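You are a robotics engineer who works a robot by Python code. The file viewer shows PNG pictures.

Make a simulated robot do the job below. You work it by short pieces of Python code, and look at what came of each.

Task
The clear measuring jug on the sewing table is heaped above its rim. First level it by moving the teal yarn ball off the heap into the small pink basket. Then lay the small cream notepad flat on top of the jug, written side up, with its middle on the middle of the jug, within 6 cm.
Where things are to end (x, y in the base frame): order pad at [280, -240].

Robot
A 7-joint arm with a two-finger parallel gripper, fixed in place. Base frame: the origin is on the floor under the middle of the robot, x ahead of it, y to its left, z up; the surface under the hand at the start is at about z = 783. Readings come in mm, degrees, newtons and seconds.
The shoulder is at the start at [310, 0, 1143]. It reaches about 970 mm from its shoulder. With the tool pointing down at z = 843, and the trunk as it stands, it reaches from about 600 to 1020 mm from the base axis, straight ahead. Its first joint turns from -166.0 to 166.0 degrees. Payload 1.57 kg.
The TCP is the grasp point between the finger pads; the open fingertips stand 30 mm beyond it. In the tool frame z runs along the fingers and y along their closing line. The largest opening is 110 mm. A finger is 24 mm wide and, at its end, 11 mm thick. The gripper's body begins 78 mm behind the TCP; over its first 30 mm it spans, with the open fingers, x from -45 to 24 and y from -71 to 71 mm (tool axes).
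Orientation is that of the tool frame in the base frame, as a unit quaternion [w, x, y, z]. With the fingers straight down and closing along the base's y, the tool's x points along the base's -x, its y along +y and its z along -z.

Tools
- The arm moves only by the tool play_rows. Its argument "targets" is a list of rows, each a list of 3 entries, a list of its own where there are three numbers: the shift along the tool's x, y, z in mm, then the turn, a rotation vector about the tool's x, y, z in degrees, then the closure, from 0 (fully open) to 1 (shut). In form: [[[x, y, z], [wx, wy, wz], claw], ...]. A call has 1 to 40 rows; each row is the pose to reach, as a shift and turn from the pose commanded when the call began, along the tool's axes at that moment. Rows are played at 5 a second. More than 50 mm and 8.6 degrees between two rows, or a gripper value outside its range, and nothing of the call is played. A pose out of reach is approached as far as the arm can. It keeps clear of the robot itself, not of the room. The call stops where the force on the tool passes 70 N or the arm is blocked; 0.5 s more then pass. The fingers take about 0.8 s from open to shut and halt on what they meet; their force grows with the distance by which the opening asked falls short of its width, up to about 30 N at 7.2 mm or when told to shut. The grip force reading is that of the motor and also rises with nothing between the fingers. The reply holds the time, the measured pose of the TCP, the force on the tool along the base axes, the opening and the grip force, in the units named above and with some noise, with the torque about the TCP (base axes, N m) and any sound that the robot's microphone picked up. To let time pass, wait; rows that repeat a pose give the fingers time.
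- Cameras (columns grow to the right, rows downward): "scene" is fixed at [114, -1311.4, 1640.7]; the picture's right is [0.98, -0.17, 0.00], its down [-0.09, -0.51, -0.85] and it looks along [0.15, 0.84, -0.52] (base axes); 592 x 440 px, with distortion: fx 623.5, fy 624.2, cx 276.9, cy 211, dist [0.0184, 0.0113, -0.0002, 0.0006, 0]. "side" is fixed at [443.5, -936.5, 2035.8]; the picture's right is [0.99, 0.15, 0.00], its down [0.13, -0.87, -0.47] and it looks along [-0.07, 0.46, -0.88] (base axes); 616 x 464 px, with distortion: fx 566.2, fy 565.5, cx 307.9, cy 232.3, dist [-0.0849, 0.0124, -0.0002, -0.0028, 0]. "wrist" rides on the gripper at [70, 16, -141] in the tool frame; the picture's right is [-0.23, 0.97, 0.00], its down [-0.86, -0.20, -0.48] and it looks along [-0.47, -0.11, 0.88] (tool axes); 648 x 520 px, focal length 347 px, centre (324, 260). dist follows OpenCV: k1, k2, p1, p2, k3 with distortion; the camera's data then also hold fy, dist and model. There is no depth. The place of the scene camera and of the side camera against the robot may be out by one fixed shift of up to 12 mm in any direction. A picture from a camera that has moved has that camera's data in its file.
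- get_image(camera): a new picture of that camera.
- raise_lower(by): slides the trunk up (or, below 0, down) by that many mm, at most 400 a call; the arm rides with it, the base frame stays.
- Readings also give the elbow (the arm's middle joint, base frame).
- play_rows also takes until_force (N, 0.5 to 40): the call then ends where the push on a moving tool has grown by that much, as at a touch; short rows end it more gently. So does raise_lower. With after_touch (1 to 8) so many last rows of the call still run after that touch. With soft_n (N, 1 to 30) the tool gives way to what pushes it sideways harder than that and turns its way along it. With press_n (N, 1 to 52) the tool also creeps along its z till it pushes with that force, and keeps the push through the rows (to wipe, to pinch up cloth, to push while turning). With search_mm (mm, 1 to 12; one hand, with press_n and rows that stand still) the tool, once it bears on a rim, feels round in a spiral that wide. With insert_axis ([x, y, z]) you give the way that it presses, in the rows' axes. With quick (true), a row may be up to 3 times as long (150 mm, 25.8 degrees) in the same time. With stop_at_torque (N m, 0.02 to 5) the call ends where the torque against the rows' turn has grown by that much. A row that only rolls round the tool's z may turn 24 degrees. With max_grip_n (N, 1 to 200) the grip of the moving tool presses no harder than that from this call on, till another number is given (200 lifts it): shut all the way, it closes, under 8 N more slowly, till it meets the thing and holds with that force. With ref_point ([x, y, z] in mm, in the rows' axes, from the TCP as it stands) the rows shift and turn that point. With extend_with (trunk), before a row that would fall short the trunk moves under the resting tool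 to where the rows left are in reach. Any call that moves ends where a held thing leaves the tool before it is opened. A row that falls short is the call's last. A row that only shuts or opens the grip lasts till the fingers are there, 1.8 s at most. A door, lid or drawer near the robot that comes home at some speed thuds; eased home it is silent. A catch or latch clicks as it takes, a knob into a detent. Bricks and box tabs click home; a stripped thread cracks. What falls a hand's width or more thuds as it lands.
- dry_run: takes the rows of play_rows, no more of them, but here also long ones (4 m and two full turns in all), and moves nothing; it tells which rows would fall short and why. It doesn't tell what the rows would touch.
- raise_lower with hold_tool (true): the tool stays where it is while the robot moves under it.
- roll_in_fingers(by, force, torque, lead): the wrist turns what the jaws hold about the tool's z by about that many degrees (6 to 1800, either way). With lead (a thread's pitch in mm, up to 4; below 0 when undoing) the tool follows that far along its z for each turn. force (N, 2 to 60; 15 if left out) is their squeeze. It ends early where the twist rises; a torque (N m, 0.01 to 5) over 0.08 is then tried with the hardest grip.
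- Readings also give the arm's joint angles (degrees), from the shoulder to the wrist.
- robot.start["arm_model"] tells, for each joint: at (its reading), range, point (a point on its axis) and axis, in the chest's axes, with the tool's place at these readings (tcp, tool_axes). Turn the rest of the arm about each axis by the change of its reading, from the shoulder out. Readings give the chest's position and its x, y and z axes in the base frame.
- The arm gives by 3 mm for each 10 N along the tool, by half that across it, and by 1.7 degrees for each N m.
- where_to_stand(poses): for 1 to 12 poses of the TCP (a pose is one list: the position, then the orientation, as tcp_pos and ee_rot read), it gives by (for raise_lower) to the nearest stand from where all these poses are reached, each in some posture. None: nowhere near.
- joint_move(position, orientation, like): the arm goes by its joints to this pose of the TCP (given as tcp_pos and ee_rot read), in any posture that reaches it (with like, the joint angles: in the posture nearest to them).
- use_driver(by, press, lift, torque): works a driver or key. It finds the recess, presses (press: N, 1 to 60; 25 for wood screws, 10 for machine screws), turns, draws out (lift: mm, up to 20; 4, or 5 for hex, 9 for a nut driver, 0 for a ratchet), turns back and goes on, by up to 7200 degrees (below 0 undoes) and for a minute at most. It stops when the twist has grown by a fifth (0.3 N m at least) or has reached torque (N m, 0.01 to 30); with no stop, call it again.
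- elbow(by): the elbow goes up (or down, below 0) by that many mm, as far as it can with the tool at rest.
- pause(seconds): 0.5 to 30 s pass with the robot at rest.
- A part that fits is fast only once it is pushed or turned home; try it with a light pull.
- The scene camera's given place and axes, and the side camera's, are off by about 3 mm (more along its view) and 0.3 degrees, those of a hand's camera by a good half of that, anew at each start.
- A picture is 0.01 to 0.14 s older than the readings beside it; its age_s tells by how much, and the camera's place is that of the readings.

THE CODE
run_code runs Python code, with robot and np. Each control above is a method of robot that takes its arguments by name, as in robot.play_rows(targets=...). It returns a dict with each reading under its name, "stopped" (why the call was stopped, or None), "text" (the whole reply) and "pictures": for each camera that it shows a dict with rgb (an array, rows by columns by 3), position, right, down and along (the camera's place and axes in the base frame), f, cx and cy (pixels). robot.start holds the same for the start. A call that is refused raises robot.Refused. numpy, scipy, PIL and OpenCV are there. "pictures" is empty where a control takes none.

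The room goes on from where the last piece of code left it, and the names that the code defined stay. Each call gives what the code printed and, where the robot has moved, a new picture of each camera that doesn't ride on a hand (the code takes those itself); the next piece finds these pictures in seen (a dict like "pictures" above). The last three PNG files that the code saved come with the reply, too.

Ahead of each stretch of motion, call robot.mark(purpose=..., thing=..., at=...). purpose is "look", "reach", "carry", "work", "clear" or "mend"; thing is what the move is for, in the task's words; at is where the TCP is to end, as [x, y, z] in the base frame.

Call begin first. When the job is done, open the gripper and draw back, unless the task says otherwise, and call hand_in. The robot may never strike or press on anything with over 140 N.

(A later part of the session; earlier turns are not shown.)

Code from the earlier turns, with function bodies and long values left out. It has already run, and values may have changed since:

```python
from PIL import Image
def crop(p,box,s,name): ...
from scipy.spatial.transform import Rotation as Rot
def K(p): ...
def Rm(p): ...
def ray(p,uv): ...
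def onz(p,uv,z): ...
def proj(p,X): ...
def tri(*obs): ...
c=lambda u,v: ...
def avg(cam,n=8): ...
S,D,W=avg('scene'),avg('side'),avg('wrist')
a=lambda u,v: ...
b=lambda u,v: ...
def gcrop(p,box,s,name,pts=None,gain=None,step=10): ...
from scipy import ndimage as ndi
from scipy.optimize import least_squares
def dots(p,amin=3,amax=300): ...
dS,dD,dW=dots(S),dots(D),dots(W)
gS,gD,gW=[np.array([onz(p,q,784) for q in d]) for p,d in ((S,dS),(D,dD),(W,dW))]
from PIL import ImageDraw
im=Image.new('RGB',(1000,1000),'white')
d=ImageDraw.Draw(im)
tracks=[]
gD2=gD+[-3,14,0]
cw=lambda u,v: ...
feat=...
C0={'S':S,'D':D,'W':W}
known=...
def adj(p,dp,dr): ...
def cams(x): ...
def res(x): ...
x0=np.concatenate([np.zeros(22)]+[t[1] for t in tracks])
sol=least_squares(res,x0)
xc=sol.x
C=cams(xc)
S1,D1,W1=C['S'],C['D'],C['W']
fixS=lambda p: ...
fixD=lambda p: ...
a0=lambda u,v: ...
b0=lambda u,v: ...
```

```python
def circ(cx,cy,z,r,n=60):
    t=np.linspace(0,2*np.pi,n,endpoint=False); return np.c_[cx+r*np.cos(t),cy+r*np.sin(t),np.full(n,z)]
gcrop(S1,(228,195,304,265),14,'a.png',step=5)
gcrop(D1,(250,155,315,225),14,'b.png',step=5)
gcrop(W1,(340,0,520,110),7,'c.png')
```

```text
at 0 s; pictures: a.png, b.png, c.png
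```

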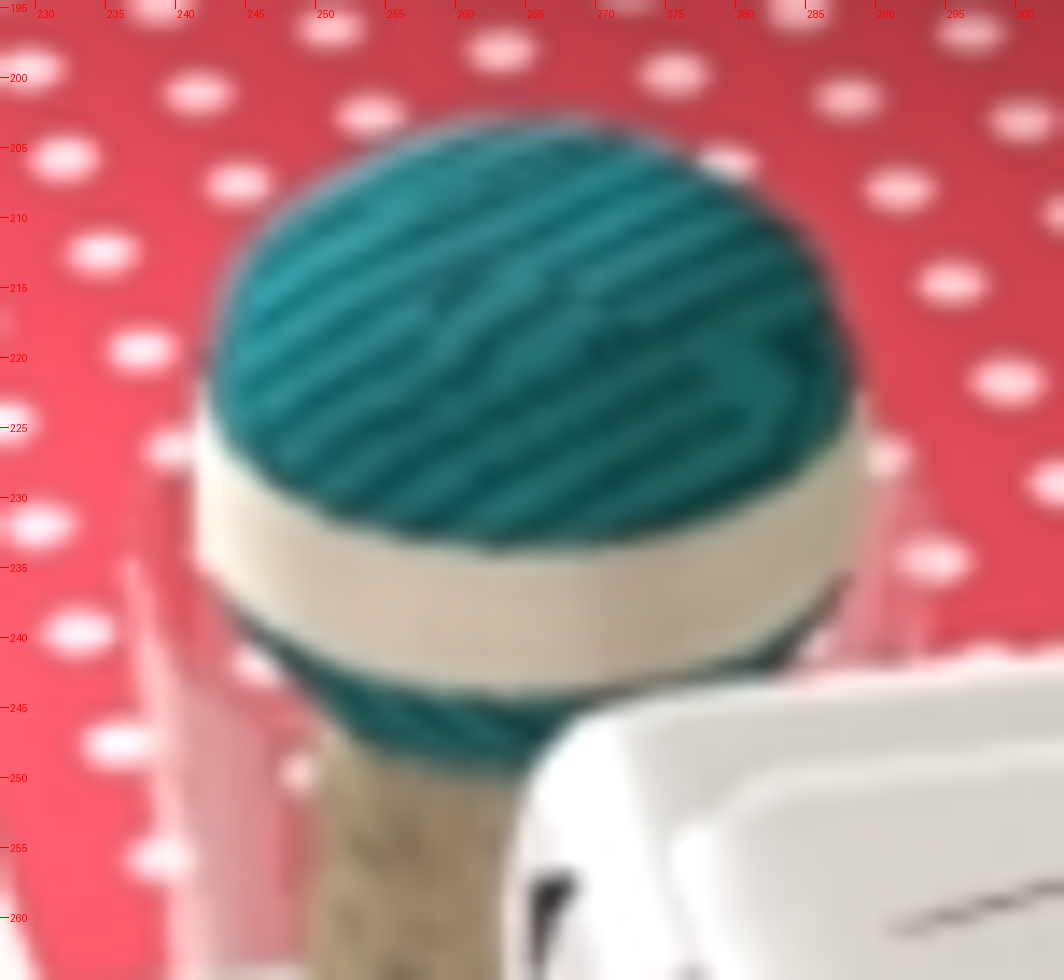

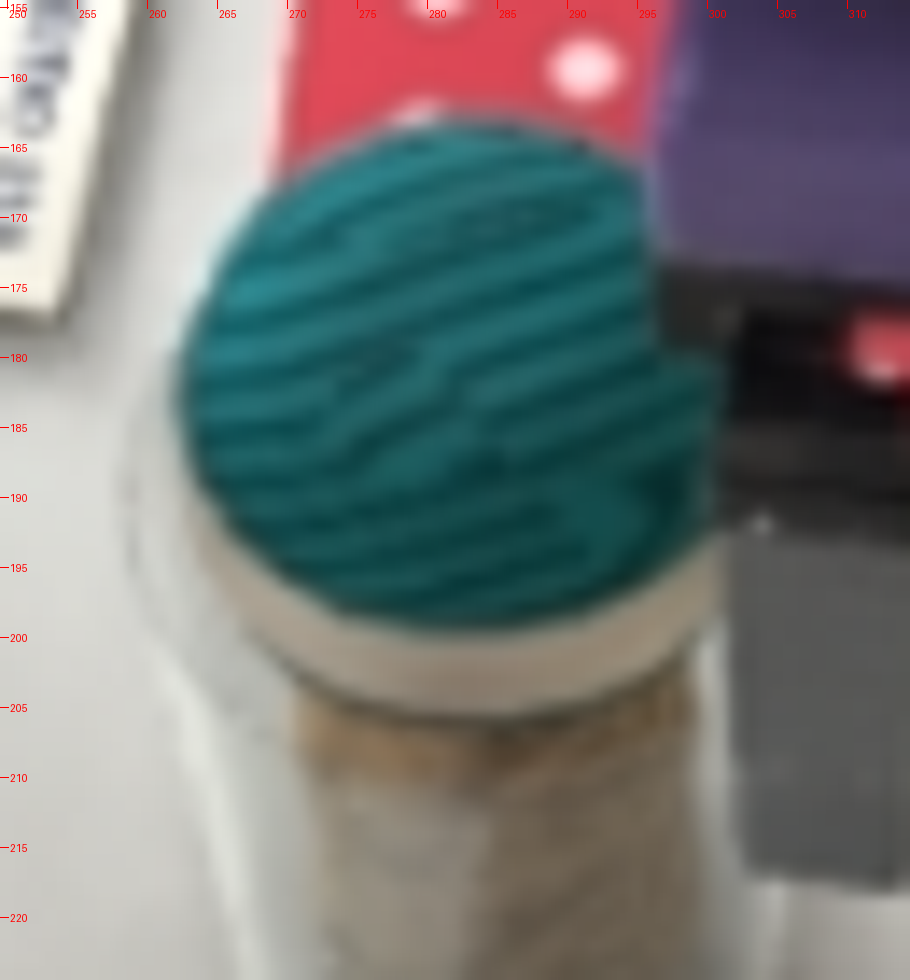

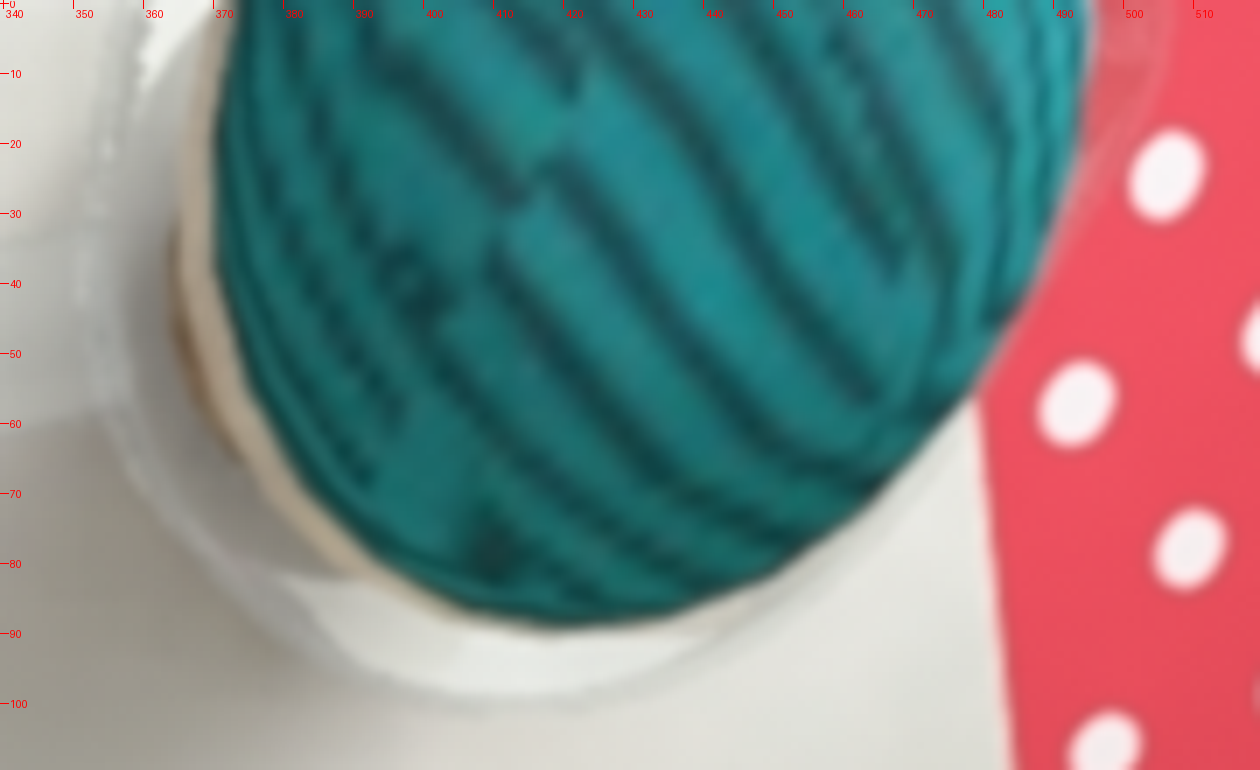

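```python
def cv_(box,s): return lambda u,v:(box[0]+u/s-.5,box[1]+v/s-.5)
A=cv_((228,195),14);B=cv_((250,155),14);Cc=cv_((340,0),7)
sil=[(S1,A(*q)) for q in [(208,370),(225,290),(280,205),(380,145),(520,112),(660,135),(780,205),(835,290),(858,380),(345,738),(450,772)]]+[(D1,B(*q)) for q in [(172,400),(190,320),(240,220),(340,148),(480,116),(600,142)]]+[(W1,Cc(*q)) for q in [(1092,20),(1078,160),(1030,300),(950,425),(850,520)]]
def rs(x):
    out=[]
    for p,uv in sil:
        o,v=ray(p,uv); s=np.array([1,1,x[3]/x[4]]); o2=(o-x[:3])*s; v2=v*s; v2/=np.linalg.norm(v2)
        out.append(np.linalg.norm(np.cross(o2,v2))-x[3])
    return out
s=least_squares(rs,[280,-240,945,47,45]);print('ball',s.x.round(1),s.fun.round(1))
def fitc(obs,x0):
    f=lambda x:[np.linalg.norm(onz(p,uv,x[2])[:2]-x[:2])-x[3] for p,uv in obs]
    s=least_squares(f,x0); return s.x.round(1),s.fun.round(1)
print('band top',fitc([(S1,A(*q)) for q in [(215,430),(320,515),(520,553),(720,515),(830,450)]]+[(D1,B(*q)) for q in [(200,495),(310,600),(480,633),(640,590),(710,540)]]+[(W1,Cc(*q)) for q in [(235,10),(213,200),(245,400),(370,555),(560,625),(700,606)]],[280,-240,955,47]))
print('band bot',fitc([(S1,A(*q)) for q in [(205,565),(320,660),(500,695),(750,655),(840,585)]]+[(D1,B(*q)) for q in [(240,625),(340,692),(490,718),(640,678)]]+[(W1,Cc(*q)) for q in [(205,20),(180,220),(215,400),(330,555),(560,635)]],[280,-240,935,47]))
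print('rim',fitc([(S1,A(*q)) for q in [(122,555),(935,540)]]+[(D1,B(*q)) for q in [(120,480),(140,600),(150,380),(340,795),(450,812)]]+[(W1,Cc(*q)) for q in [(75,260),(110,450),(200,580),(340,680),(520,712),(700,668),(880,530),(1130,150),(1175,20)]],[280,-240,930,57]))
gcrop(D1,(345,265,415,345),13,'b.png',step=5)
gcrop(S1,(375,265,475,345),11,'a.png',step=5)
```

```text
ball [ 279.  -238.   943.    50.    49.5] [-1.7  0.1  0.8 -0.6 -0.8 -0.3  1.2  0.5 -0.6  0.8 -0.5  0.1 -0.1  1.
  0.2  0.3  0.3 -0.2  0.   0.2 -0.1 -0.6]
band top (array([ 279.1, -239.6,  957.3,   48.4]), array([-0.2,  0.3,  0.3, -0.6,  0.3,  0.3,  0.2, -0.7, -0.2,  0.6, -0.3,
       -0.4,  0.8,  0.1, -0.2, -0.2]))
band bot (array([ 279.3, -238.4,  933. ,   50.3]), array([-0.2,  0.2, -0.4,  0.6, -0.3,  0.2, -0. , -0.2, -0.2,  0.1, -0.1,
        0.2, -0.2,  0.2]))
rim (array([ 279.2, -235.2,  920. ,   63.2]), array([-2.6, -2.4, -1.9, -1.8, -2.5,  1.1,  0.3,  2.3,  3.5,  1.9,  0.2,
       -1.8, -3. , -4.5,  3.6,  7.6]))
at 0 s; pictures: b.png, a.png
```

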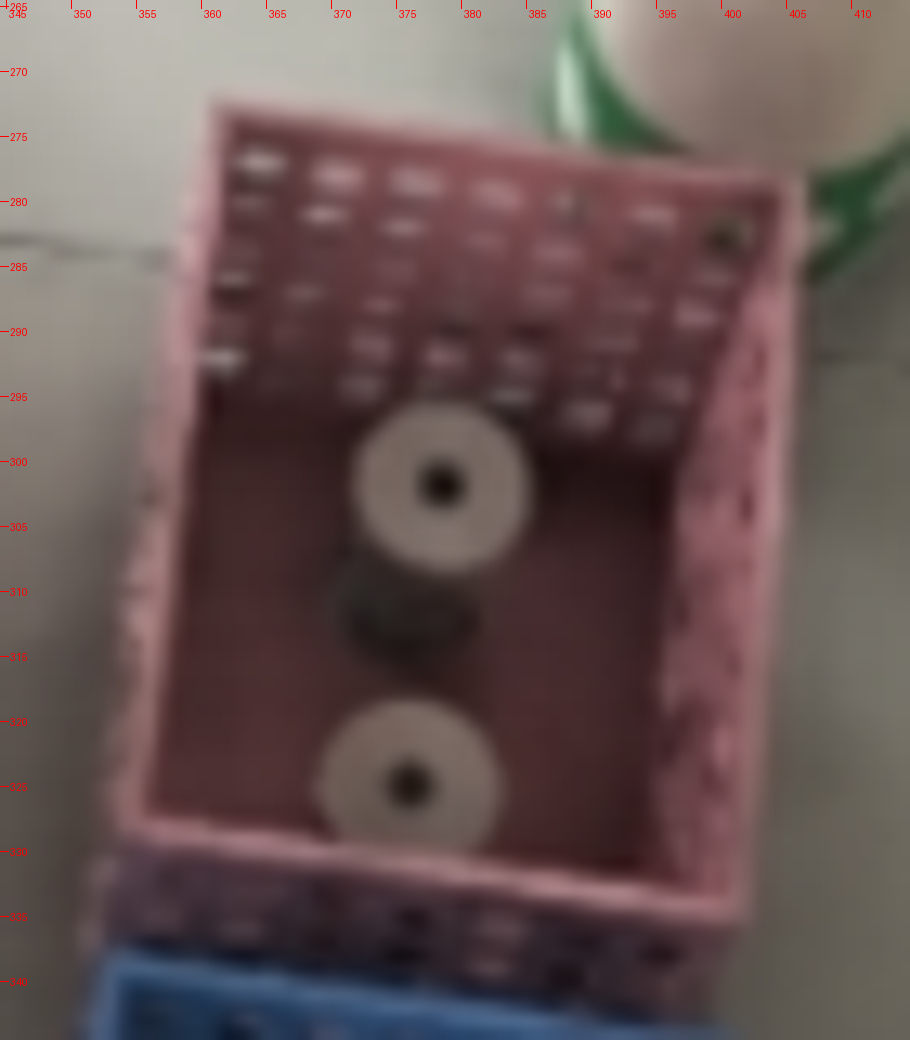

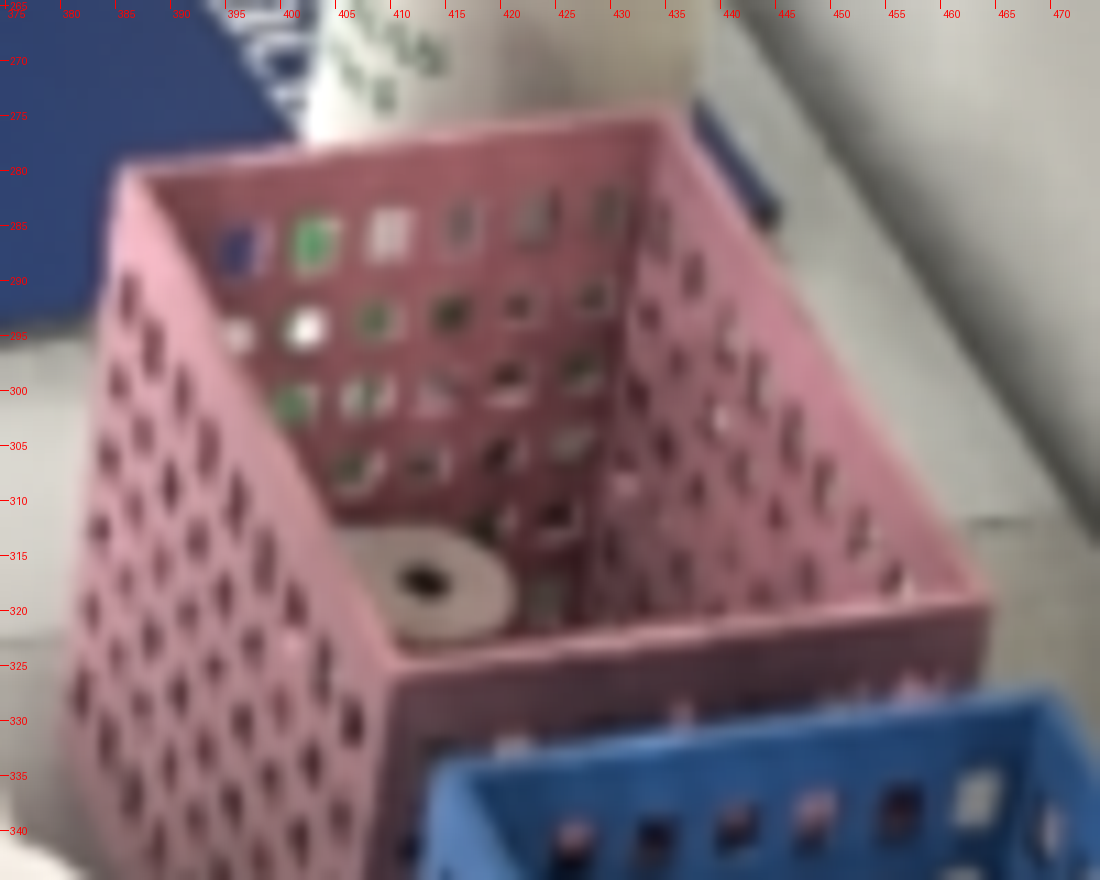

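```python
B=cv_((345,265),13);A=cv_((375,265),11)
for qs,qd in zip([(115,160),(675,100),(993,600),(388,680)],[(212,98),(808,175),(745,920),(115,840)]): print('outer',tri((S1,A(*qs)),(D1,B(*qd))))
for qs,qd in zip([(145,177),(660,120),(960,590),(400,658)],[(228,118),(785,195),(725,895),(142,815)]): print('inner',tri((S1,A(*qs)),(D1,B(*qd))), onz(D1,B(*qd),912).round(1))
def samp(p,X,sig=0):
    g=p['rgb'][...,1].astype(float)
    if sig: g=ndi.gaussian_filter(g,sig)
    uv=proj(p,X); return ndi.map_coordinates(g,[uv[:,1],uv[:,0]],order=3,cval=np.nan), (uv[:,1]>1)
def hp(p,s1,s2):
    g=p['rgb'][...,1].astype(float); g1=ndi.gaussian_filter(g,s1) if s1 else g
    return g1/ndi.gaussian_filter(g,s2)-1
HS,HD,HW=hp(S1,0,2),hp(D1,0,2),hp(W1,1.2,5)
def sm(H,p,X):
    uv=proj(p,X); return ndi.map_coordinates(H,[uv[:,1],uv[:,0]],order=1),uv[:,1]>1
gx,gy=np.meshgrid(np.arange(-45,45.1,1),np.arange(-45,45.1,1)); rr=np.hypot(gx,gy)
for r0,r1 in [(0,12),(12,20),(20,28),(28,36)]:
    k=(rr>=r0)&(rr<r1); rm=(r0+r1)/2; o=[]
    for z in np.arange(970,1002,1.):
        zz=z+(np.sqrt(2500-rr[k]**2)-np.sqrt(2500-rm**2))*(0.9 if r0>0 else 0)
        X=np.c_[279.2+gx[k],-239+gy[k],zz]
        s_,_=sm(HS,S1,X);d_,_=sm(HD,D1,X);w_,ok=sm(HW,W1,X); f=gy[k]<8
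        o.append((z,np.corrcoef(d_[ok],w_[ok])[0,1],np.corrcoef(s_[ok&f],w_[ok&f])[0,1],np.corrcoef(s_[f],d_[f])[0,1]))
    o=np.array(o); print(r0,r1,[(o[np.argmax(o[:,j]),0],o[:,j].max().round(2)) for j in (1,2,3)])
gcrop(S1,(228,195,304,305),9,'a.png',step=5,pts=np.vstack([circ(279.5,-239.5,930,59),circ(279.5,-239.5,900,32),circ(279.5,-239.5,783,50)]))
gcrop(D1,(250,155,315,255),10,'b.png',step=5,pts=np.vstack([circ(279.5,-239.5,930,59),circ(279.5,-239.5,900,32),circ(279.5,-239.5,783,50)]))
gcrop(W1,(300,0,520,110),6,'c.png',pts=np.vstack([circ(279.5,-239.5,930,59),circ(279.5,-239.5,900,32),circ(279.5,-239.5,783,50)]))
```

```text
outer (array([ 478.8, -416.1,  914.6]), [array([0.3, 0.1]), array([-0.2, -0.2])])
outer (array([ 579.7, -415.1,  913.5]), [array([-0.2, -0.1]), array([0.1, 0.1])])
outer (array([ 579.4, -544.8,  911.9]), [array([-0.,  0.]), array([-0.,  0.])])
outer (array([ 478.5, -546.8,  913. ]), [array([-0., -0.]), array([0., 0.])])
inner (array([ 482.5, -419.1,  913. ]), [array([-0.1, -0. ]), array([0.1, 0.1])]) [ 482.4 -418.5  912. ]
inner (array([ 576. , -418.4,  912. ]), [array([-0., -0.]), array([-0., -0.])]) [ 576.1 -418.4  912. ]
inner (array([ 576. , -540.7,  911. ]), [array([0., 0.]), array([-0., -0.])]) [ 575.9 -541.2  912. ]
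inner (array([ 482.3, -541.9,  912.6]), [array([-0., -0.]), array([0., 0.])]) [ 482.3 -541.7  912. ]
0 12 [(np.float64(982.0), np.float64(0.91)), (np.float64(981.0), np.float64(0.89)), (np.float64(981.0), np.float64(0.94))]
12 20 [(np.float64(984.0), np.float64(0.87)), (np.float64(983.0), np.float64(0.68)), (np.float64(982.0), np.float64(0.9))]
20 28 [(np.float64(983.0), np.float64(0.91)), (np.float64(982.0), np.float64(0.82)), (np.float64(982.0), np.float64(0.84))]
28 36 [(np.float64(981.0), np.float64(0.49)), (np.float64(980.0), np.float64(0.78)), (np.float64(979.0), np.float64(0.83))]
at 0 s; pictures: a.png, b.png, c.png
```

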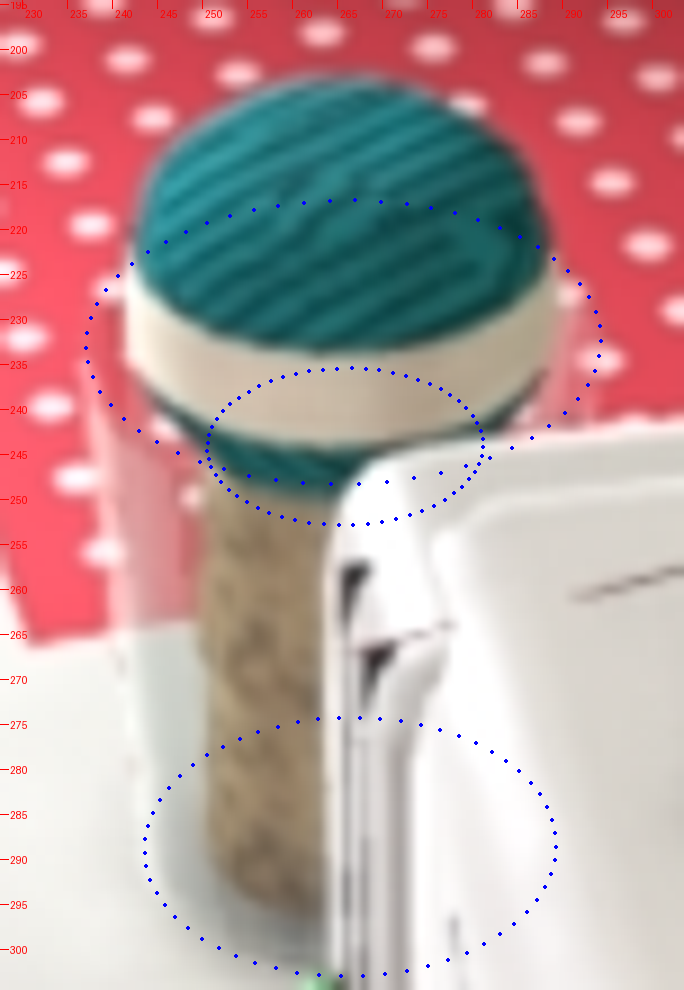

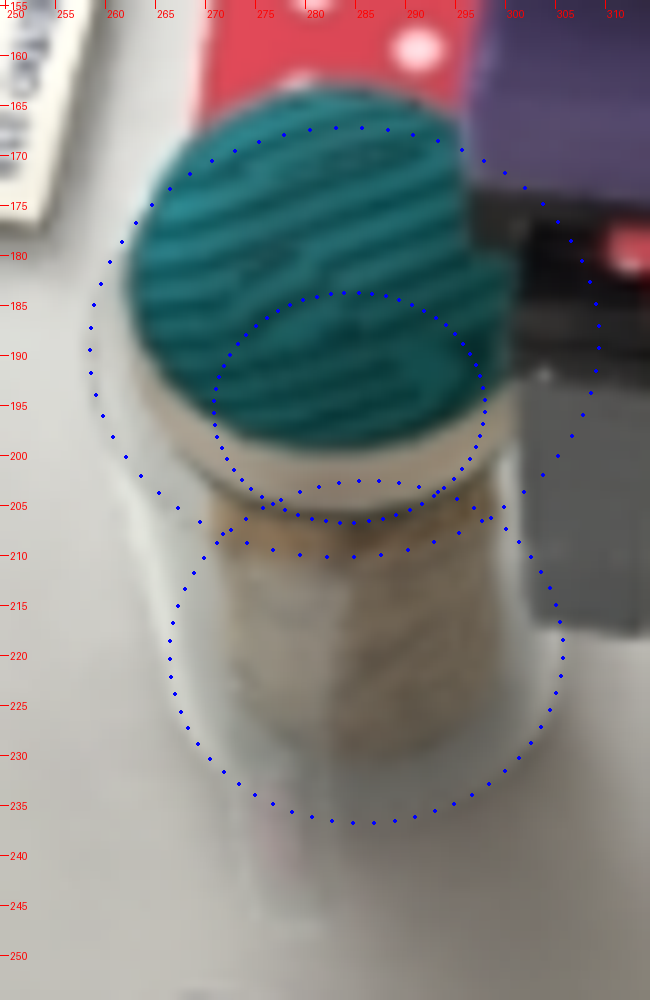

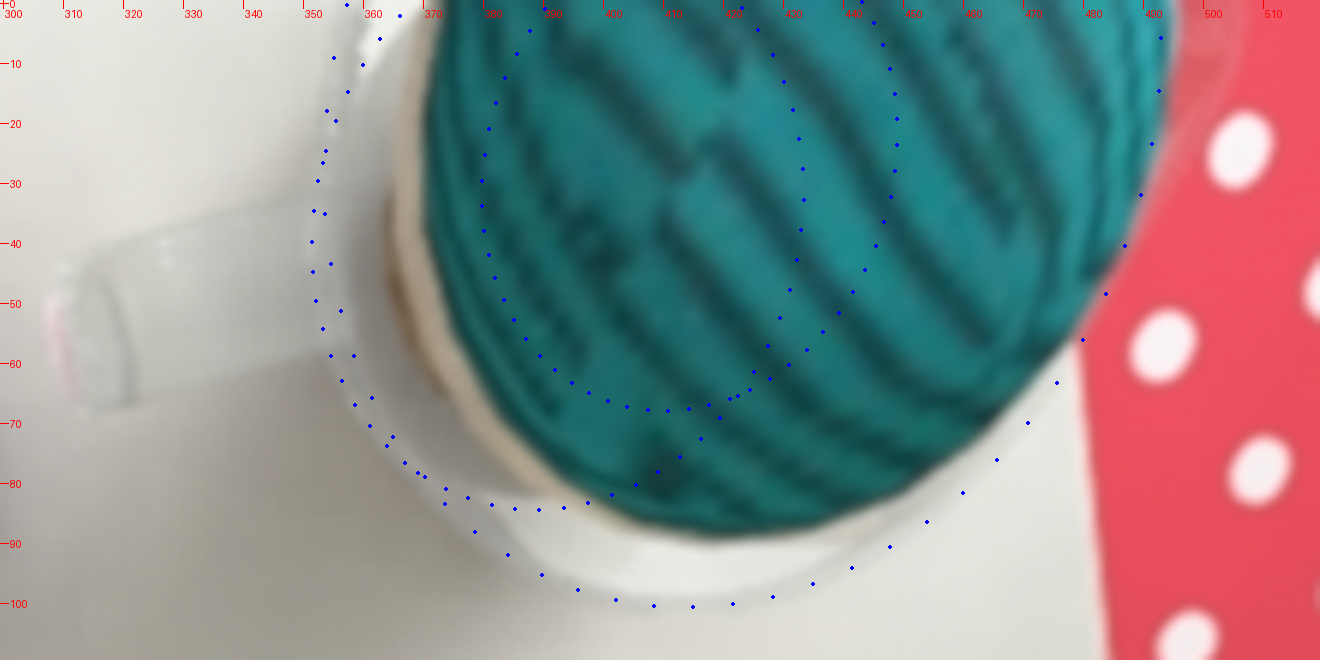

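```python
R0=np.array([[-1,0,0],[0,1,0],[0,0,-1.]])
def Rt(tilt,yaw=0): # tilt>0: fingers point toward -x
    return Rot.from_euler('z',yaw,degrees=True).as_matrix()@Rot.from_euler('y',tilt,degrees=True).as_matrix()@R0
def quat(R):
    q=Rot.from_matrix(R).as_quat(); return [float(q[3]),*map(float,q[:3])]
def Rq(q): return Rot.from_quat([q[1],q[2],q[3],q[0]]).as_matrix()
print(Rt(70)[:,2])
cp=np.array(robot.start['tcp_pos'],float); cR=Rq(robot.start['ee_rot'])
def row(p,R,g,p0=None,Rr=None):
    p0=cp if p0 is None else p0; Rr=cR if Rr is None else Rr
    return [[float(v) for v in Rr.T@(np.array(p)-p0)],[float(v) for v in Rot.from_matrix(Rr.T@R).as_rotvec(degrees=True)],float(g)]
ball=np.array([279.3,-239.2,944.5]); bas=np.array([529.3,-480,926.])
for al in (50,60,70,80,-70):
    Rp=Rt(al);Rb=Rt(al-90*np.sign(al))
    pp=ball-22*Rp[:,2];pb=bas-22*Rb[:,2]
    poses=[(pp-70*Rp[:,2],Rp),(pp,Rp),(pp+[0,0,70],Rp),(pb+[0,0,80],Rb),(pb,Rb),(pb+[0,0,100],R0),([103,-80,1000],R0),([103,-80,815],R0),([280,-240,960],R0)]
    print(al,robot.dry_run(targets=[row(p,R,0) for p,R in poses])['text'])
    print('  stand',robot.where_to_stand(poses=[[*map(float,p),*quat(R)] for p,R in poses])['text'])
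gcrop(S1,(235,225,455,440),5,'a.png')
gcrop(D1,(165,240,335,464),5,'b.png')
gcrop(W1,(0,0,260,260),4,'c.png',step=20)
```

```text
[-0.93969262  0.         -0.34202014]
50 would fall short: row 1, 2, 3, 4, 7, 8, 9 (row 1: the arm would meet the robot's body; short by 156.0 mm and 44.0 degrees; the last pose is in reach with the trunk moved by 250.0 mm; with extend_with the robot looks for a place from which the rows are in reach)
  stand by: None
60 would fall short: row 1, 2, 3, 4, 7, 8, 9 (row 1: the arm would meet the robot's body; short by 172.0 mm and 55.0 degrees; the last pose is in reach with the trunk moved by 250.0 mm; with extend_with the robot looks for a place from which the rows are in reach)
  stand by: None
70 would fall short: row 1, 2, 3, 4, 7, 8, 9 (row 1: the arm would meet the robot's body; short by 185.0 mm and 65.0 degrees; the last pose is in reach with the trunk moved by 250.0 mm; with extend_with the robot looks for a place from which the rows are in reach)
  stand by: None
80 would fall short: row 1, 2, 3, 4, 7, 8, 9 (row 1: the arm would meet the robot's body; short by 201.0 mm and 75.0 degrees; the last pose is in reach with the trunk moved by 250.0 mm; with extend_with the robot looks for a place from which the rows are in reach)
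  stand by: None
-70 would fall short: row 1, 2, 3, 7, 8, 9 (row 1: joint 1, 6 at its end (1 is at the shoulder); short by 95.0 mm and 25.0 degrees; the last pose is in reach with the trunk moved by 250.0 mm; with extend_with the robot looks for a place from which the rows are in reach)
  stand by: None
at 0 s; pictures: scene, side, a.png, b.png, c.png
```

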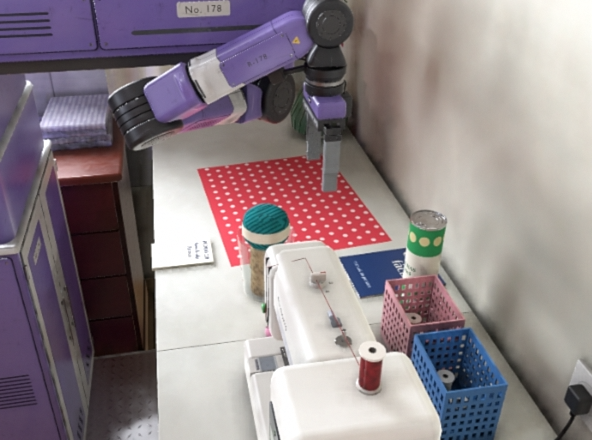

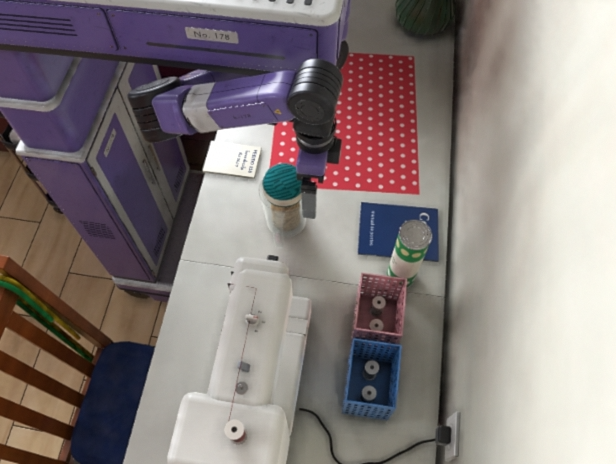

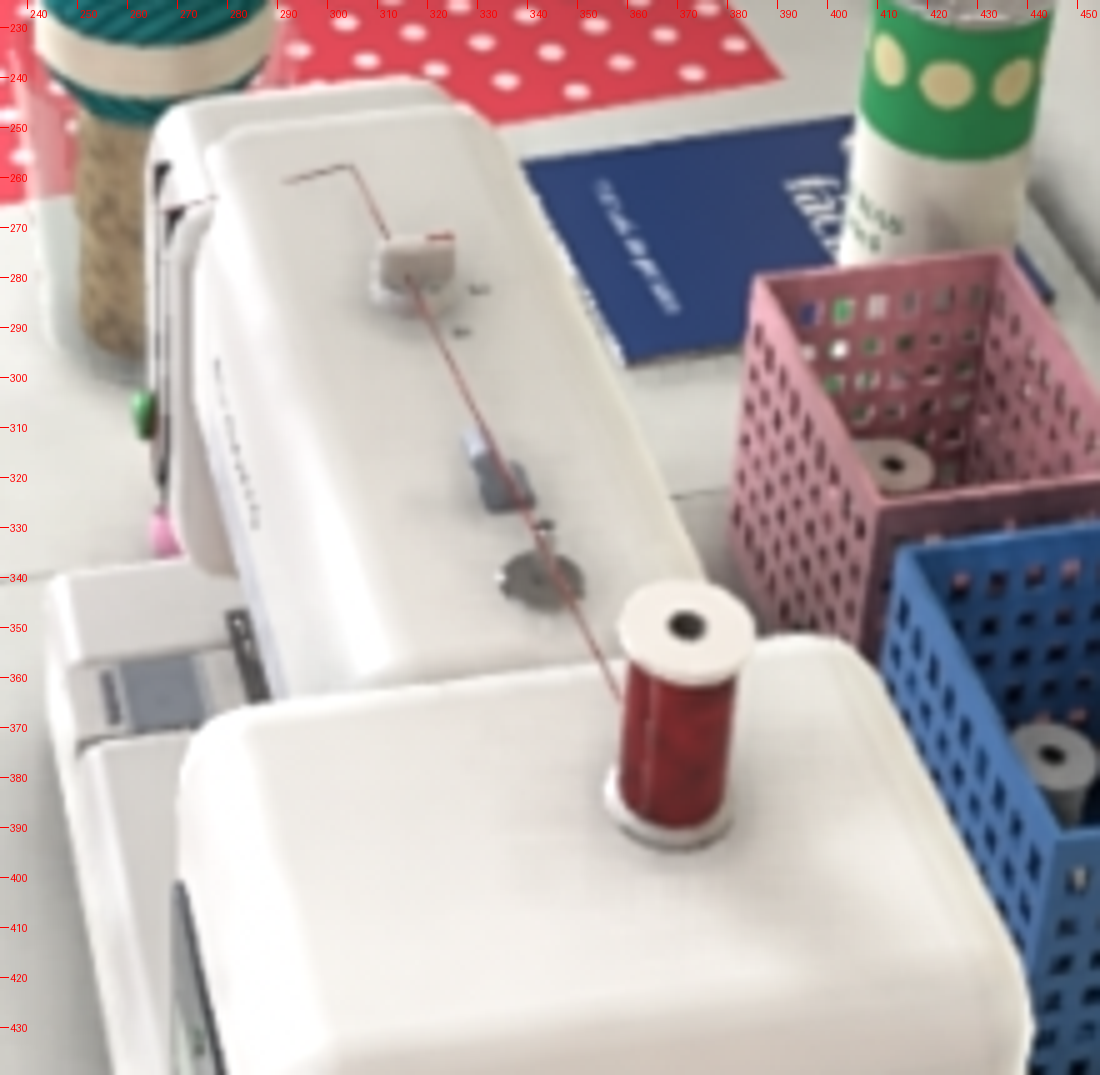

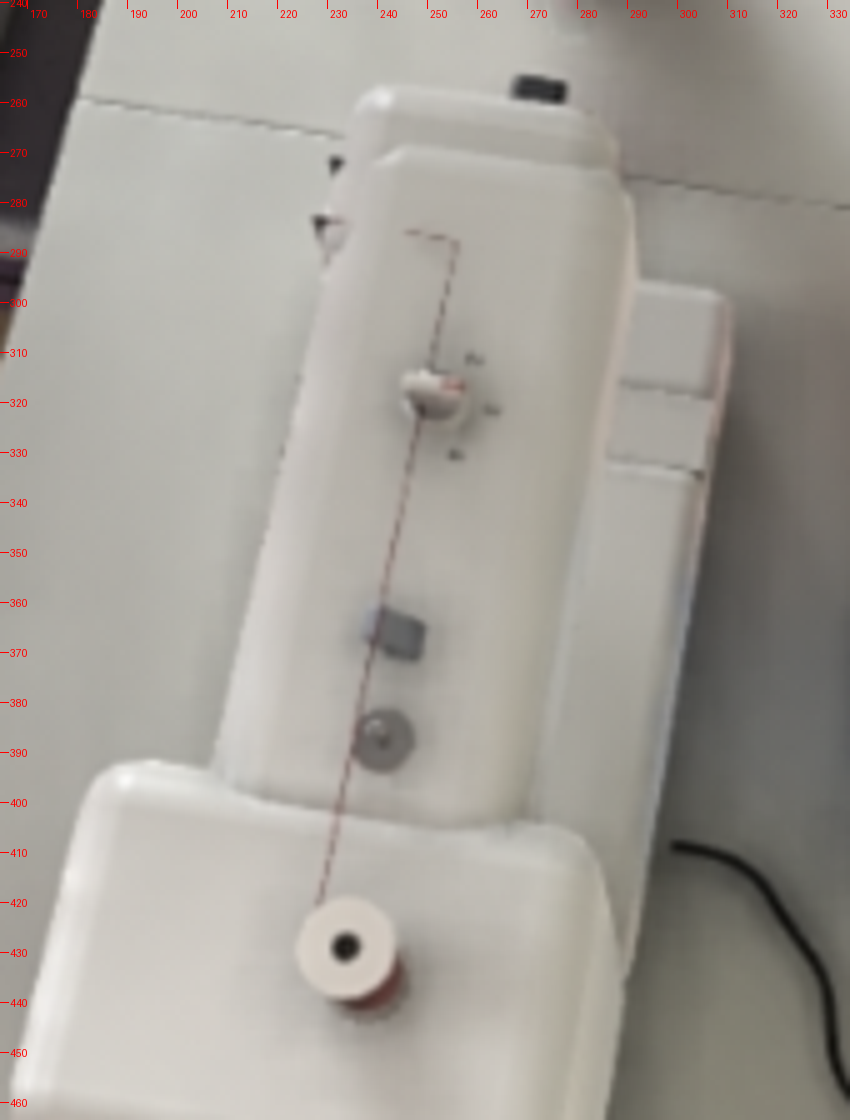

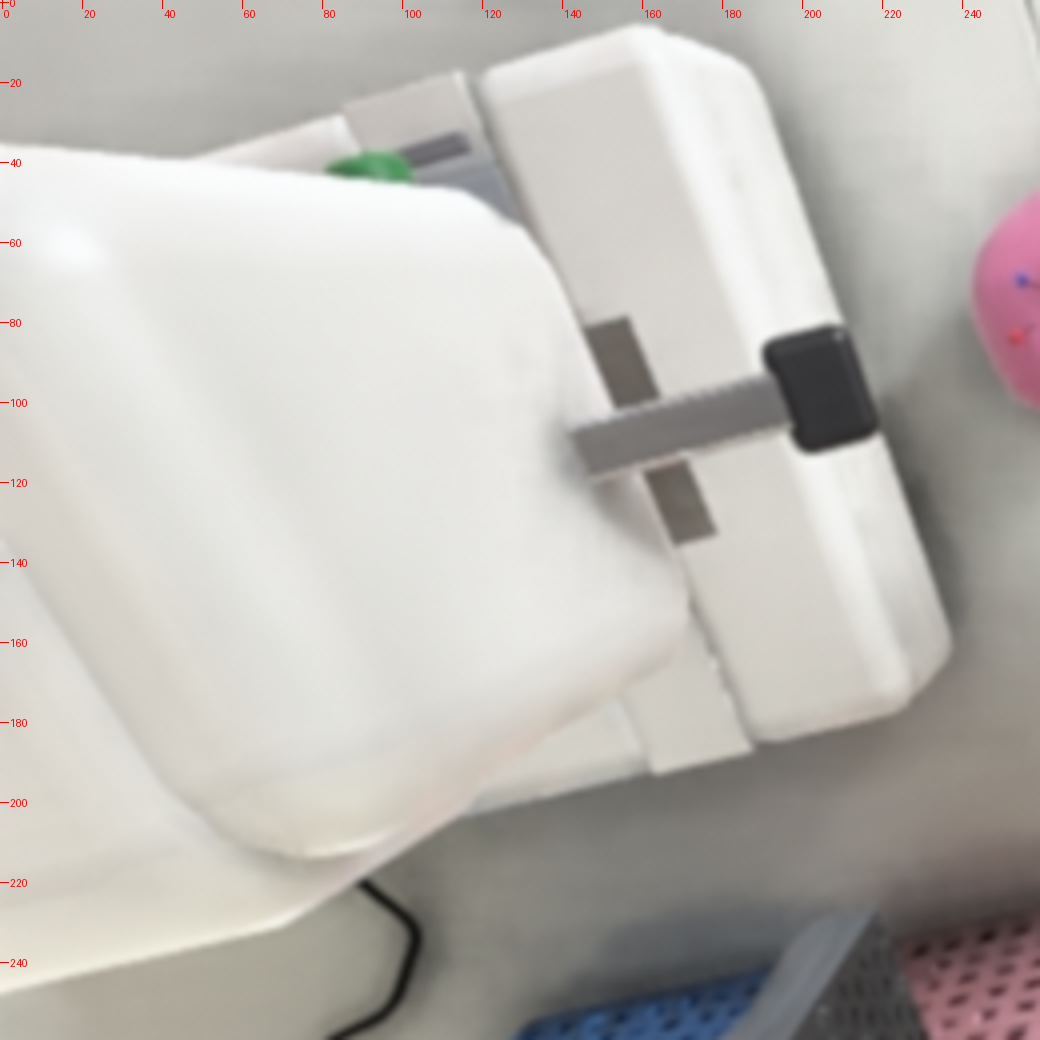

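```python
A=cv_((235,225),5);B=cv_((165,240),5)
print('machine top',tri((S1,A(350,165)),(D1,B(458,241))),tri((S1,A(478,290)),(D1,B(492,410))),'spool',tri((S1,A(687,626)),(D1,B(345,946))))
print([onz(D1,B(*q),1070).round() for q in [(360,90),(590,112),(635,220),(590,850)]])
Cw=cv_((0,0),4)
print('lever',tri((D1,B(540,78)),(W1,Cw(862,378))))
print('wall',onz(D1,(446,295),783).round(),onz(S1,(472,312),783).round())
am=robot.start['arm_model']; q0=np.array(am['at']); lim=np.array(am['range']); pts=np.array(am['point']); axs=np.array(am['axis']); axs/=np.linalg.norm(axs,axis=1)[:,None]
def fk(q,ch):
    R=np.eye(3);t=np.zeros(3);J=[];Ax=[]
    for i in range(7):
        J.append(R@pts[i]+t);Ax.append(R@axs[i])
        Ri=Rot.from_rotvec(axs[i]*np.radians(q[i]-q0[i])).as_matrix()
        t=R@(pts[i]-Ri@pts[i])+t;R=R@Ri
    o=np.array([310,0,ch])
    return R@np.array(am['tcp'])+t+o,R@np.array(am['tool_axes']).T,np.array(J)+o,np.array(Ax)
def ik(p,R,ch,qs,it=60):
    q=np.array(qs,float)
    for _ in range(it):
        t,Rc,J,Ax=fk(q,ch); e=np.r_[(p-t)/300,Rot.from_matrix(R@Rc.T).as_rotvec()]
        if np.linalg.norm(e)<1e-4: break
        Jm=np.vstack([np.cross(Ax,t-J).T/300,Ax.T]); free=np.ones(7,bool)
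        for k in range(3):
            Jf=Jm*free; dq=np.degrees(Jf.T@np.linalg.solve(Jf@Jf.T+1e-4*np.eye(6),e))
            bad=((q<=lim[:,0]+1e-6)&(dq<0))|((q>=lim[:,1]-1e-6)&(dq>0))
            if not bad.any(): break
            free&=~bad
        dq*=min(1,15/max(1e-9,abs(dq).max())); q=np.clip(q+dq,lim[:,0],lim[:,1])
    return q,np.linalg.norm(e)
W2=lambda poses:robot.where_to_stand(poses=[[*map(float,p),*quat(R)] for p,R in poses])['text']
print('pad',W2([([103,-80,815],R0)]),'jug',W2([([280,-240,960],R0)]),'padup',W2([([103,-80,980],R0)]),W2([([140,-240,980],R0)]),W2([([103,-80,815],R0),([280,-240,960],R0),([280,-240,1000],R0)]))
for al in (45,60,75):
  for yaw in (0,-30,-60,30):
    Rp=Rt(al,yaw);Rb=Rt(al-90); pp=ball-22*Rp[:,2];pb=bas-22*Rb[:,2]
    print(al,yaw,W2([(pp,Rp)]),W2([(pp,Rp),(pp+[0,0,60],Rp),(pb,Rb)]))
for al in (-60,-75):
  for yaw in (0,30,-30):
    Rp=Rt(al,yaw);Rb=Rt(al+90); pp=ball-22*Rp[:,2];pb=bas-22*Rb[:,2]
    print(al,yaw,W2([(pp,Rp)]),W2([(pp,Rp),(pp+[0,0,60],Rp),(pb,Rb)]))
```

```text
machine top (array([ 289.4, -555. , 1087.2]), [array([0.2, 0.1]), array([-0.2, -0.1])]) (array([ 313.5, -615.1, 1082.7]), [array([-0.1, -0. ]), array([0. , 0.1])]) spool (array([ 309.3, -810.9, 1138.8]), [array([-0.2, -0.1]), array([0.1, 0.1])])
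[array([ 238., -493., 1070.]), array([ 326., -489., 1070.]), array([ 350., -530., 1070.]), array([ 373., -758., 1070.])]
lever (array([ 289. , -424.8,  956.1]), [array([0.3, 0. ]), array([-0.4, -0.7])])
wall [ 692. -385.  783.] [ 686. -393.  783.]
pad by: 100.0 jug by: None padup by: None by: 0.0 by: None
45 0 by: 0.0 by: 0.0
45 -30 by: 0.0 by: 0.0
45 -60 by: 0.0 by: 0.0
45 30 by: 200.0 by: None
60 0 by: 0.0 by: 0.0
60 -30 by: 0.0 by: 0.0
60 -60 by: 0.0 by: 0.0
60 30 by: 200.0 by: 200.0
75 0 by: 0.0 by: 0.0
75 -30 by: 0.0 by: 0.0
75 -60 by: 0.0 by: 0.0
75 30 by: 100.0 by: 200.0
-60 0 by: 0.0 by: 0.0
-60 30 by: 0.0 by: 0.0
-60 -30 by: 100.0 by: 100.0
-75 0 by: 0.0 by: 0.0
-75 30 by: 0.0 by: 0.0
-75 -30 by: 0.0 by: 0.0
at 0 s; pictures: scene, side
```

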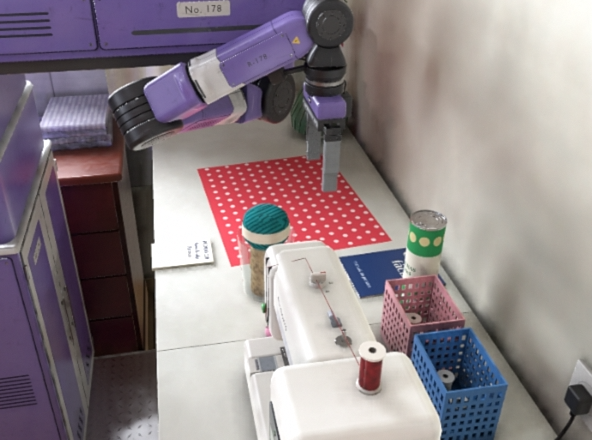

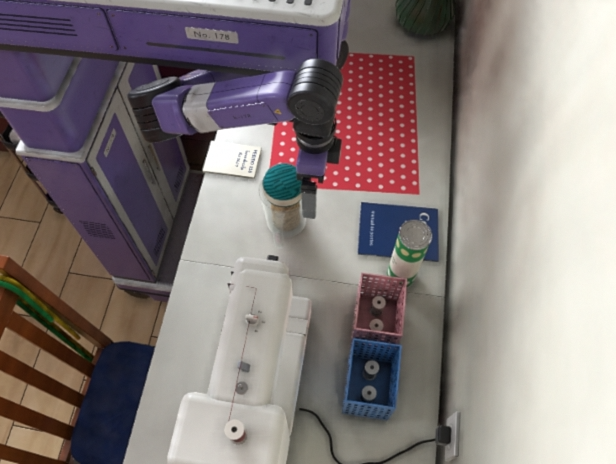

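```python
for q4 in (90,120,130,140,147):
    q=q0.copy();q[3]=q4;t,R,J,Ax=fk(q,1142);print(q4,np.linalg.norm(J[5]-J[1]).round())
def rod(a,th):
    Kx=np.array([[0,-a[2],a[1]],[a[2],0,-a[0]],[-a[1],a[0],0]]);return np.eye(3)+np.sin(th)*Kx+(1-np.cos(th))*Kx@Kx
def fk(q,ch):
    R=np.eye(3);t=np.zeros(3);J=[];Ax=[]
    for i in range(7):
        J.append(R@pts[i]+t);Ax.append(R@axs[i])
        Ri=rod(axs[i],np.radians(q[i]-q0[i]))
        t=R@(pts[i]-Ri@pts[i])+t;R=R@Ri
    o=np.array([310,0,ch])
    return R@np.array(am['tcp'])+t+o,R@np.array(am['tool_axes']).T,np.array(J)+o,np.array(Ax)
def ikfree(p,R,ch,qs,it=80):
    q=np.array(qs,float)
    for _ in range(it):
        t,Rc,J,Ax=fk(q,ch); e=np.r_[(p-t)/300,Rot.from_matrix(R@Rc.T).as_rotvec()]
        Jm=np.vstack([np.cross(Ax,t-J).T/300,Ax.T])
        if np.linalg.norm(e)<1e-4: break
        dq=np.degrees(Jm.T@np.linalg.solve(Jm@Jm.T+1e-5*np.eye(6),e)); dq*=min(1,8/max(1e-9,abs(dq).max())); q=q+dq
    return q,Jm,np.linalg.norm(e)
def manifold(p,R,ch,qs=q0,n=45,show=True):
    q,Jm,e=ikfree(np.array(p,float),R,ch,qs); out=[]
    for sg in (1,-1):
        qq=q.copy();Jq=Jm;nprev=sg*np.linalg.svd(Jm)[2][-1];o=[]
        for k in range(n):
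            nv=np.linalg.svd(Jq)[2][-1]; nv*=np.sign(nv@nprev); nprev=nv
            qq,Jq,e=ikfree(np.array(p,float),R,ch,qq+6*nv)
            m=min((qq-lim[:,0]).min(),(lim[:,1]-qq).min())
            if m>0 and e<1e-3:o.append((m,qq.copy(),fk(qq,ch)[2][3]))
        out=out[::-1]+o if sg<0 else o
    if show:
        if not out: print('   none',q.round())
        else:
            for m,qq,el in [out[0],out[len(out)//2],out[-1]]: print('   ',round(m),qq.round(),el.round())
    return out
for ch in (1142,1290,1420):
    print('CH',ch)
    for nm,p,R in [('start',cp,R0),('pick60',ball-22*Rt(60)[:,2],Rt(60)),('pick60,-40',ball-22*Rt(60,-40)[:,2],Rt(60,-40)),('pick-75',ball-22*Rt(-75)[:,2],Rt(-75)),('pick-75,30',ball-22*Rt(-75,30)[:,2],Rt(-75,30)),('bas-25',bas-22*Rt(-25)[:,2],Rt(-25)),('bas10',bas-22*Rt(10)[:,2],Rt(10)),('pad',[103,-80,815],R0),('jug',[280,-240,962],R0)]:
        print(nm);manifold(p,R,ch)
```

```text
90 564.0
120 427.0
130 375.0
140 320.0
147 280.0
CH 1142
start
    3 [ 137.  102.  -56.  120.  120. -112.   -7.] [  63. -274. 1245.]
    12 [ 143.  112.  -62.  120.  123. -101.  -14.] [  53. -237. 1300.]
    2 [148. 122. -67. 120. 128. -92. -21.] [  59. -197. 1355.]
pick60
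    2 [ 106.  108. -114.  140.  113. -113.   30.] [ 240. -362. 1246.]
    6 [ 101.  118. -122.  140.  114. -103.   25.] [ 277. -347. 1302.]
    1 [  96.  123. -128.  140.  115.  -96.   22.] [ 304. -333. 1332.]
pick60,-40
    1 [ 121.  103. -111.  122.  127. -114.   38.] [ 148. -339. 1217.]
    9 [ 114.  115. -122.  122.  130. -102.   28.] [ 193. -334. 1288.]
    1 [ 108.  123. -132.  122.  134.  -95.   21.] [ 235. -326. 1329.]
pick-75
   none [ 183.   19.  -50.  126.  122. -120.  -44.]
pick-75,30
   none [ 166.   32.  -54.  113.  132. -127.  -54.]
bas-25
    0 [ 109.   53.  -44.  106.   69. -115.  -26.] [ 229. -313.  937.]
    33 [127.  91. -88. 106. 101. -68. -22.] [ 113. -328. 1154.]
    1 [ 119.  123. -119.  106.  139.  -37.  -44.] [ 179. -304. 1335.]
bas10
    3 [ 103.   85.  -78.   93.   84. -112.  -12.] [ 258. -378. 1119.]
    16 [ 103.  108. -103.   93.  106.  -86.  -14.] [ 263. -363. 1254.]
    1 [  96.  123. -123.   93.  122.  -70.  -21.] [ 306. -332. 1333.]
pad
   none [ 237.   42.  -96.  154.   60. -130.  -91.]
jug
   none [ 158.   75.  -67.  152.  104. -114.   -5.]
CH 1290
start
    2 [ 137.   81.  -67.  132.  100. -113.   -4.] [  58. -286. 1249.]
    15 [143. 103. -79. 132. 106. -89. -10.] [  36. -252. 1381.]
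    3 [145. 121. -89. 132. 114. -70. -17.] [  64. -219. 1486.]
pick60
    2 [ 103.   88. -130.  129.   93. -113.   33.] [ 252. -376. 1253.]
    10 [  96.   96. -137.  129.   97. -101.   32.] [ 298. -382. 1303.]
    3 [  87.  103. -144.  130.  101.  -90.   30.] [ 349. -377. 1344.]
pick60,-40
    4 [ 118.   86. -122.  112.  109. -111.   37.] [ 160. -349. 1243.]
    14 [ 110.   97. -133.  112.  116.  -97.   32.] [ 206. -368. 1309.]
    2 [ 100.  105. -145.  112.  124.  -85.   25.] [ 265. -374. 1359.]
pick-75
   none [ 208.    5.  -72.  112.   98. -137.  -71.]
pick-75,30
    2 [ 162.   87. -134.   99.  158.  -78. -131.] [ -44. -141. 1247.]
    3 [ 160.   89. -136.   99.  161.  -77. -134.] [ -40. -153. 1259.]
    3 [ 160.   89. -136.   99.  161.  -77. -134.] [ -40. -153. 1259.]
bas-25
    1 [ 100.   31.  -31.  103.   44. -114.  -48.] [ 288. -225.  981.]
    38 [ 126.   83. -103.  103.   90.  -56.  -25.] [ 121. -328. 1235.]
    2 [ 103.  116. -145.  103.  160.  -17.  -67.] [ 249. -350. 1432.]
bas10
    2 [  84.  115. -145.   91.  124.  -50.  -21.] [ 369. -353. 1426.]
    31 [ 102.   90. -106.   91.   88.  -84.  -11.] [ 263. -380. 1280.]
    7 [  22.   56.   66.   91.  -65. -108. -103.] [ 599. -154. 1091.]
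pad
   none [ 235.   64. -131.  140.   43.  -87.  -85.]
jug
   none [ 169.   63. -101.  151.   68. -108.  -20.]
CH 1420
start
    3 [ 141.   66.  -82.  134.   77. -112.  -11.] [  60. -247. 1269.]
    13 [ 140.   99. -101.  134.   88.  -76.   -7.] [  43. -270. 1471.]
    2 [ 131.  122. -119.  134.   97.  -49.   -8.] [ 115. -271. 1608.]
pick60
    1 [  91.   81. -146.  113.   87.  -95.   29.] [ 327. -372. 1332.]
    7 [  99.   75. -140.  113.   80. -107.   28.] [ 277. -360. 1295.]
    1 [ 104.   71. -136.  113.   76. -114.   27.] [ 248. -346. 1269.]
pick60,-40
    7 [ 115.   71. -128.   96.   95. -108.   31.] [ 185. -332. 1277.]
    11 [ 109.   78. -136.   96.  103.  -98.   29.] [ 216. -356. 1318.]
    3 [ 102.   84. -144.   96.  111.  -88.   26.] [ 256. -373. 1353.]
pick-75
   none [ 222.   19. -102.   93.   90. -118. -100.]
pick-75,30
    0 [ 164.   66. -129.   79.  141.  -86. -130.] [  -6. -123. 1242.]
    6 [ 158.   71. -138.   79.  152.  -81. -138.] [  -7. -157. 1273.]
    1 [ 152.   76. -146.   79.  163.  -78. -146.] [ 1.000e+00 -1.910e+02  1.299e+03]
bas-25
    12 [  27.   52.   91.   92.  -30. -103. -117.] [ 559. -171. 1185.]
    18 [110.  25. -45.  92.  40. -97. -57.] [ 271. -183. 1086.]
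    1 [ 103.   98. -146.   92.  140.  -13.  -57.] [ 247. -377. 1442.]
bas10
    1 [  83.   98. -146.   81.  111.  -48.  -16.] [ 376. -376. 1443.]
    3 [  94.   39.  -54.   81.   25. -112.  -40.] [ 323. -257. 1137.]
    23 [ 20.  52.  79.  81. -61. -92. -97.] [ 583. -140. 1191.]
pad
   none [ 223.   65. -145.  120.   35.  -65.  -76.]
jug
    0 [ 138.   99. -147.  139.   46.  -49.   14.] [  42. -273. 1446.]
    8 [ 151.   88. -137.  139.   50.  -64.   -1.] [ -12. -204. 1377.]
    2 [ 162.   76. -130.  139.   50.  -77.  -13.] [ -29. -139. 1308.]
at 0 s; pictures: none, as the robot has not moved
```

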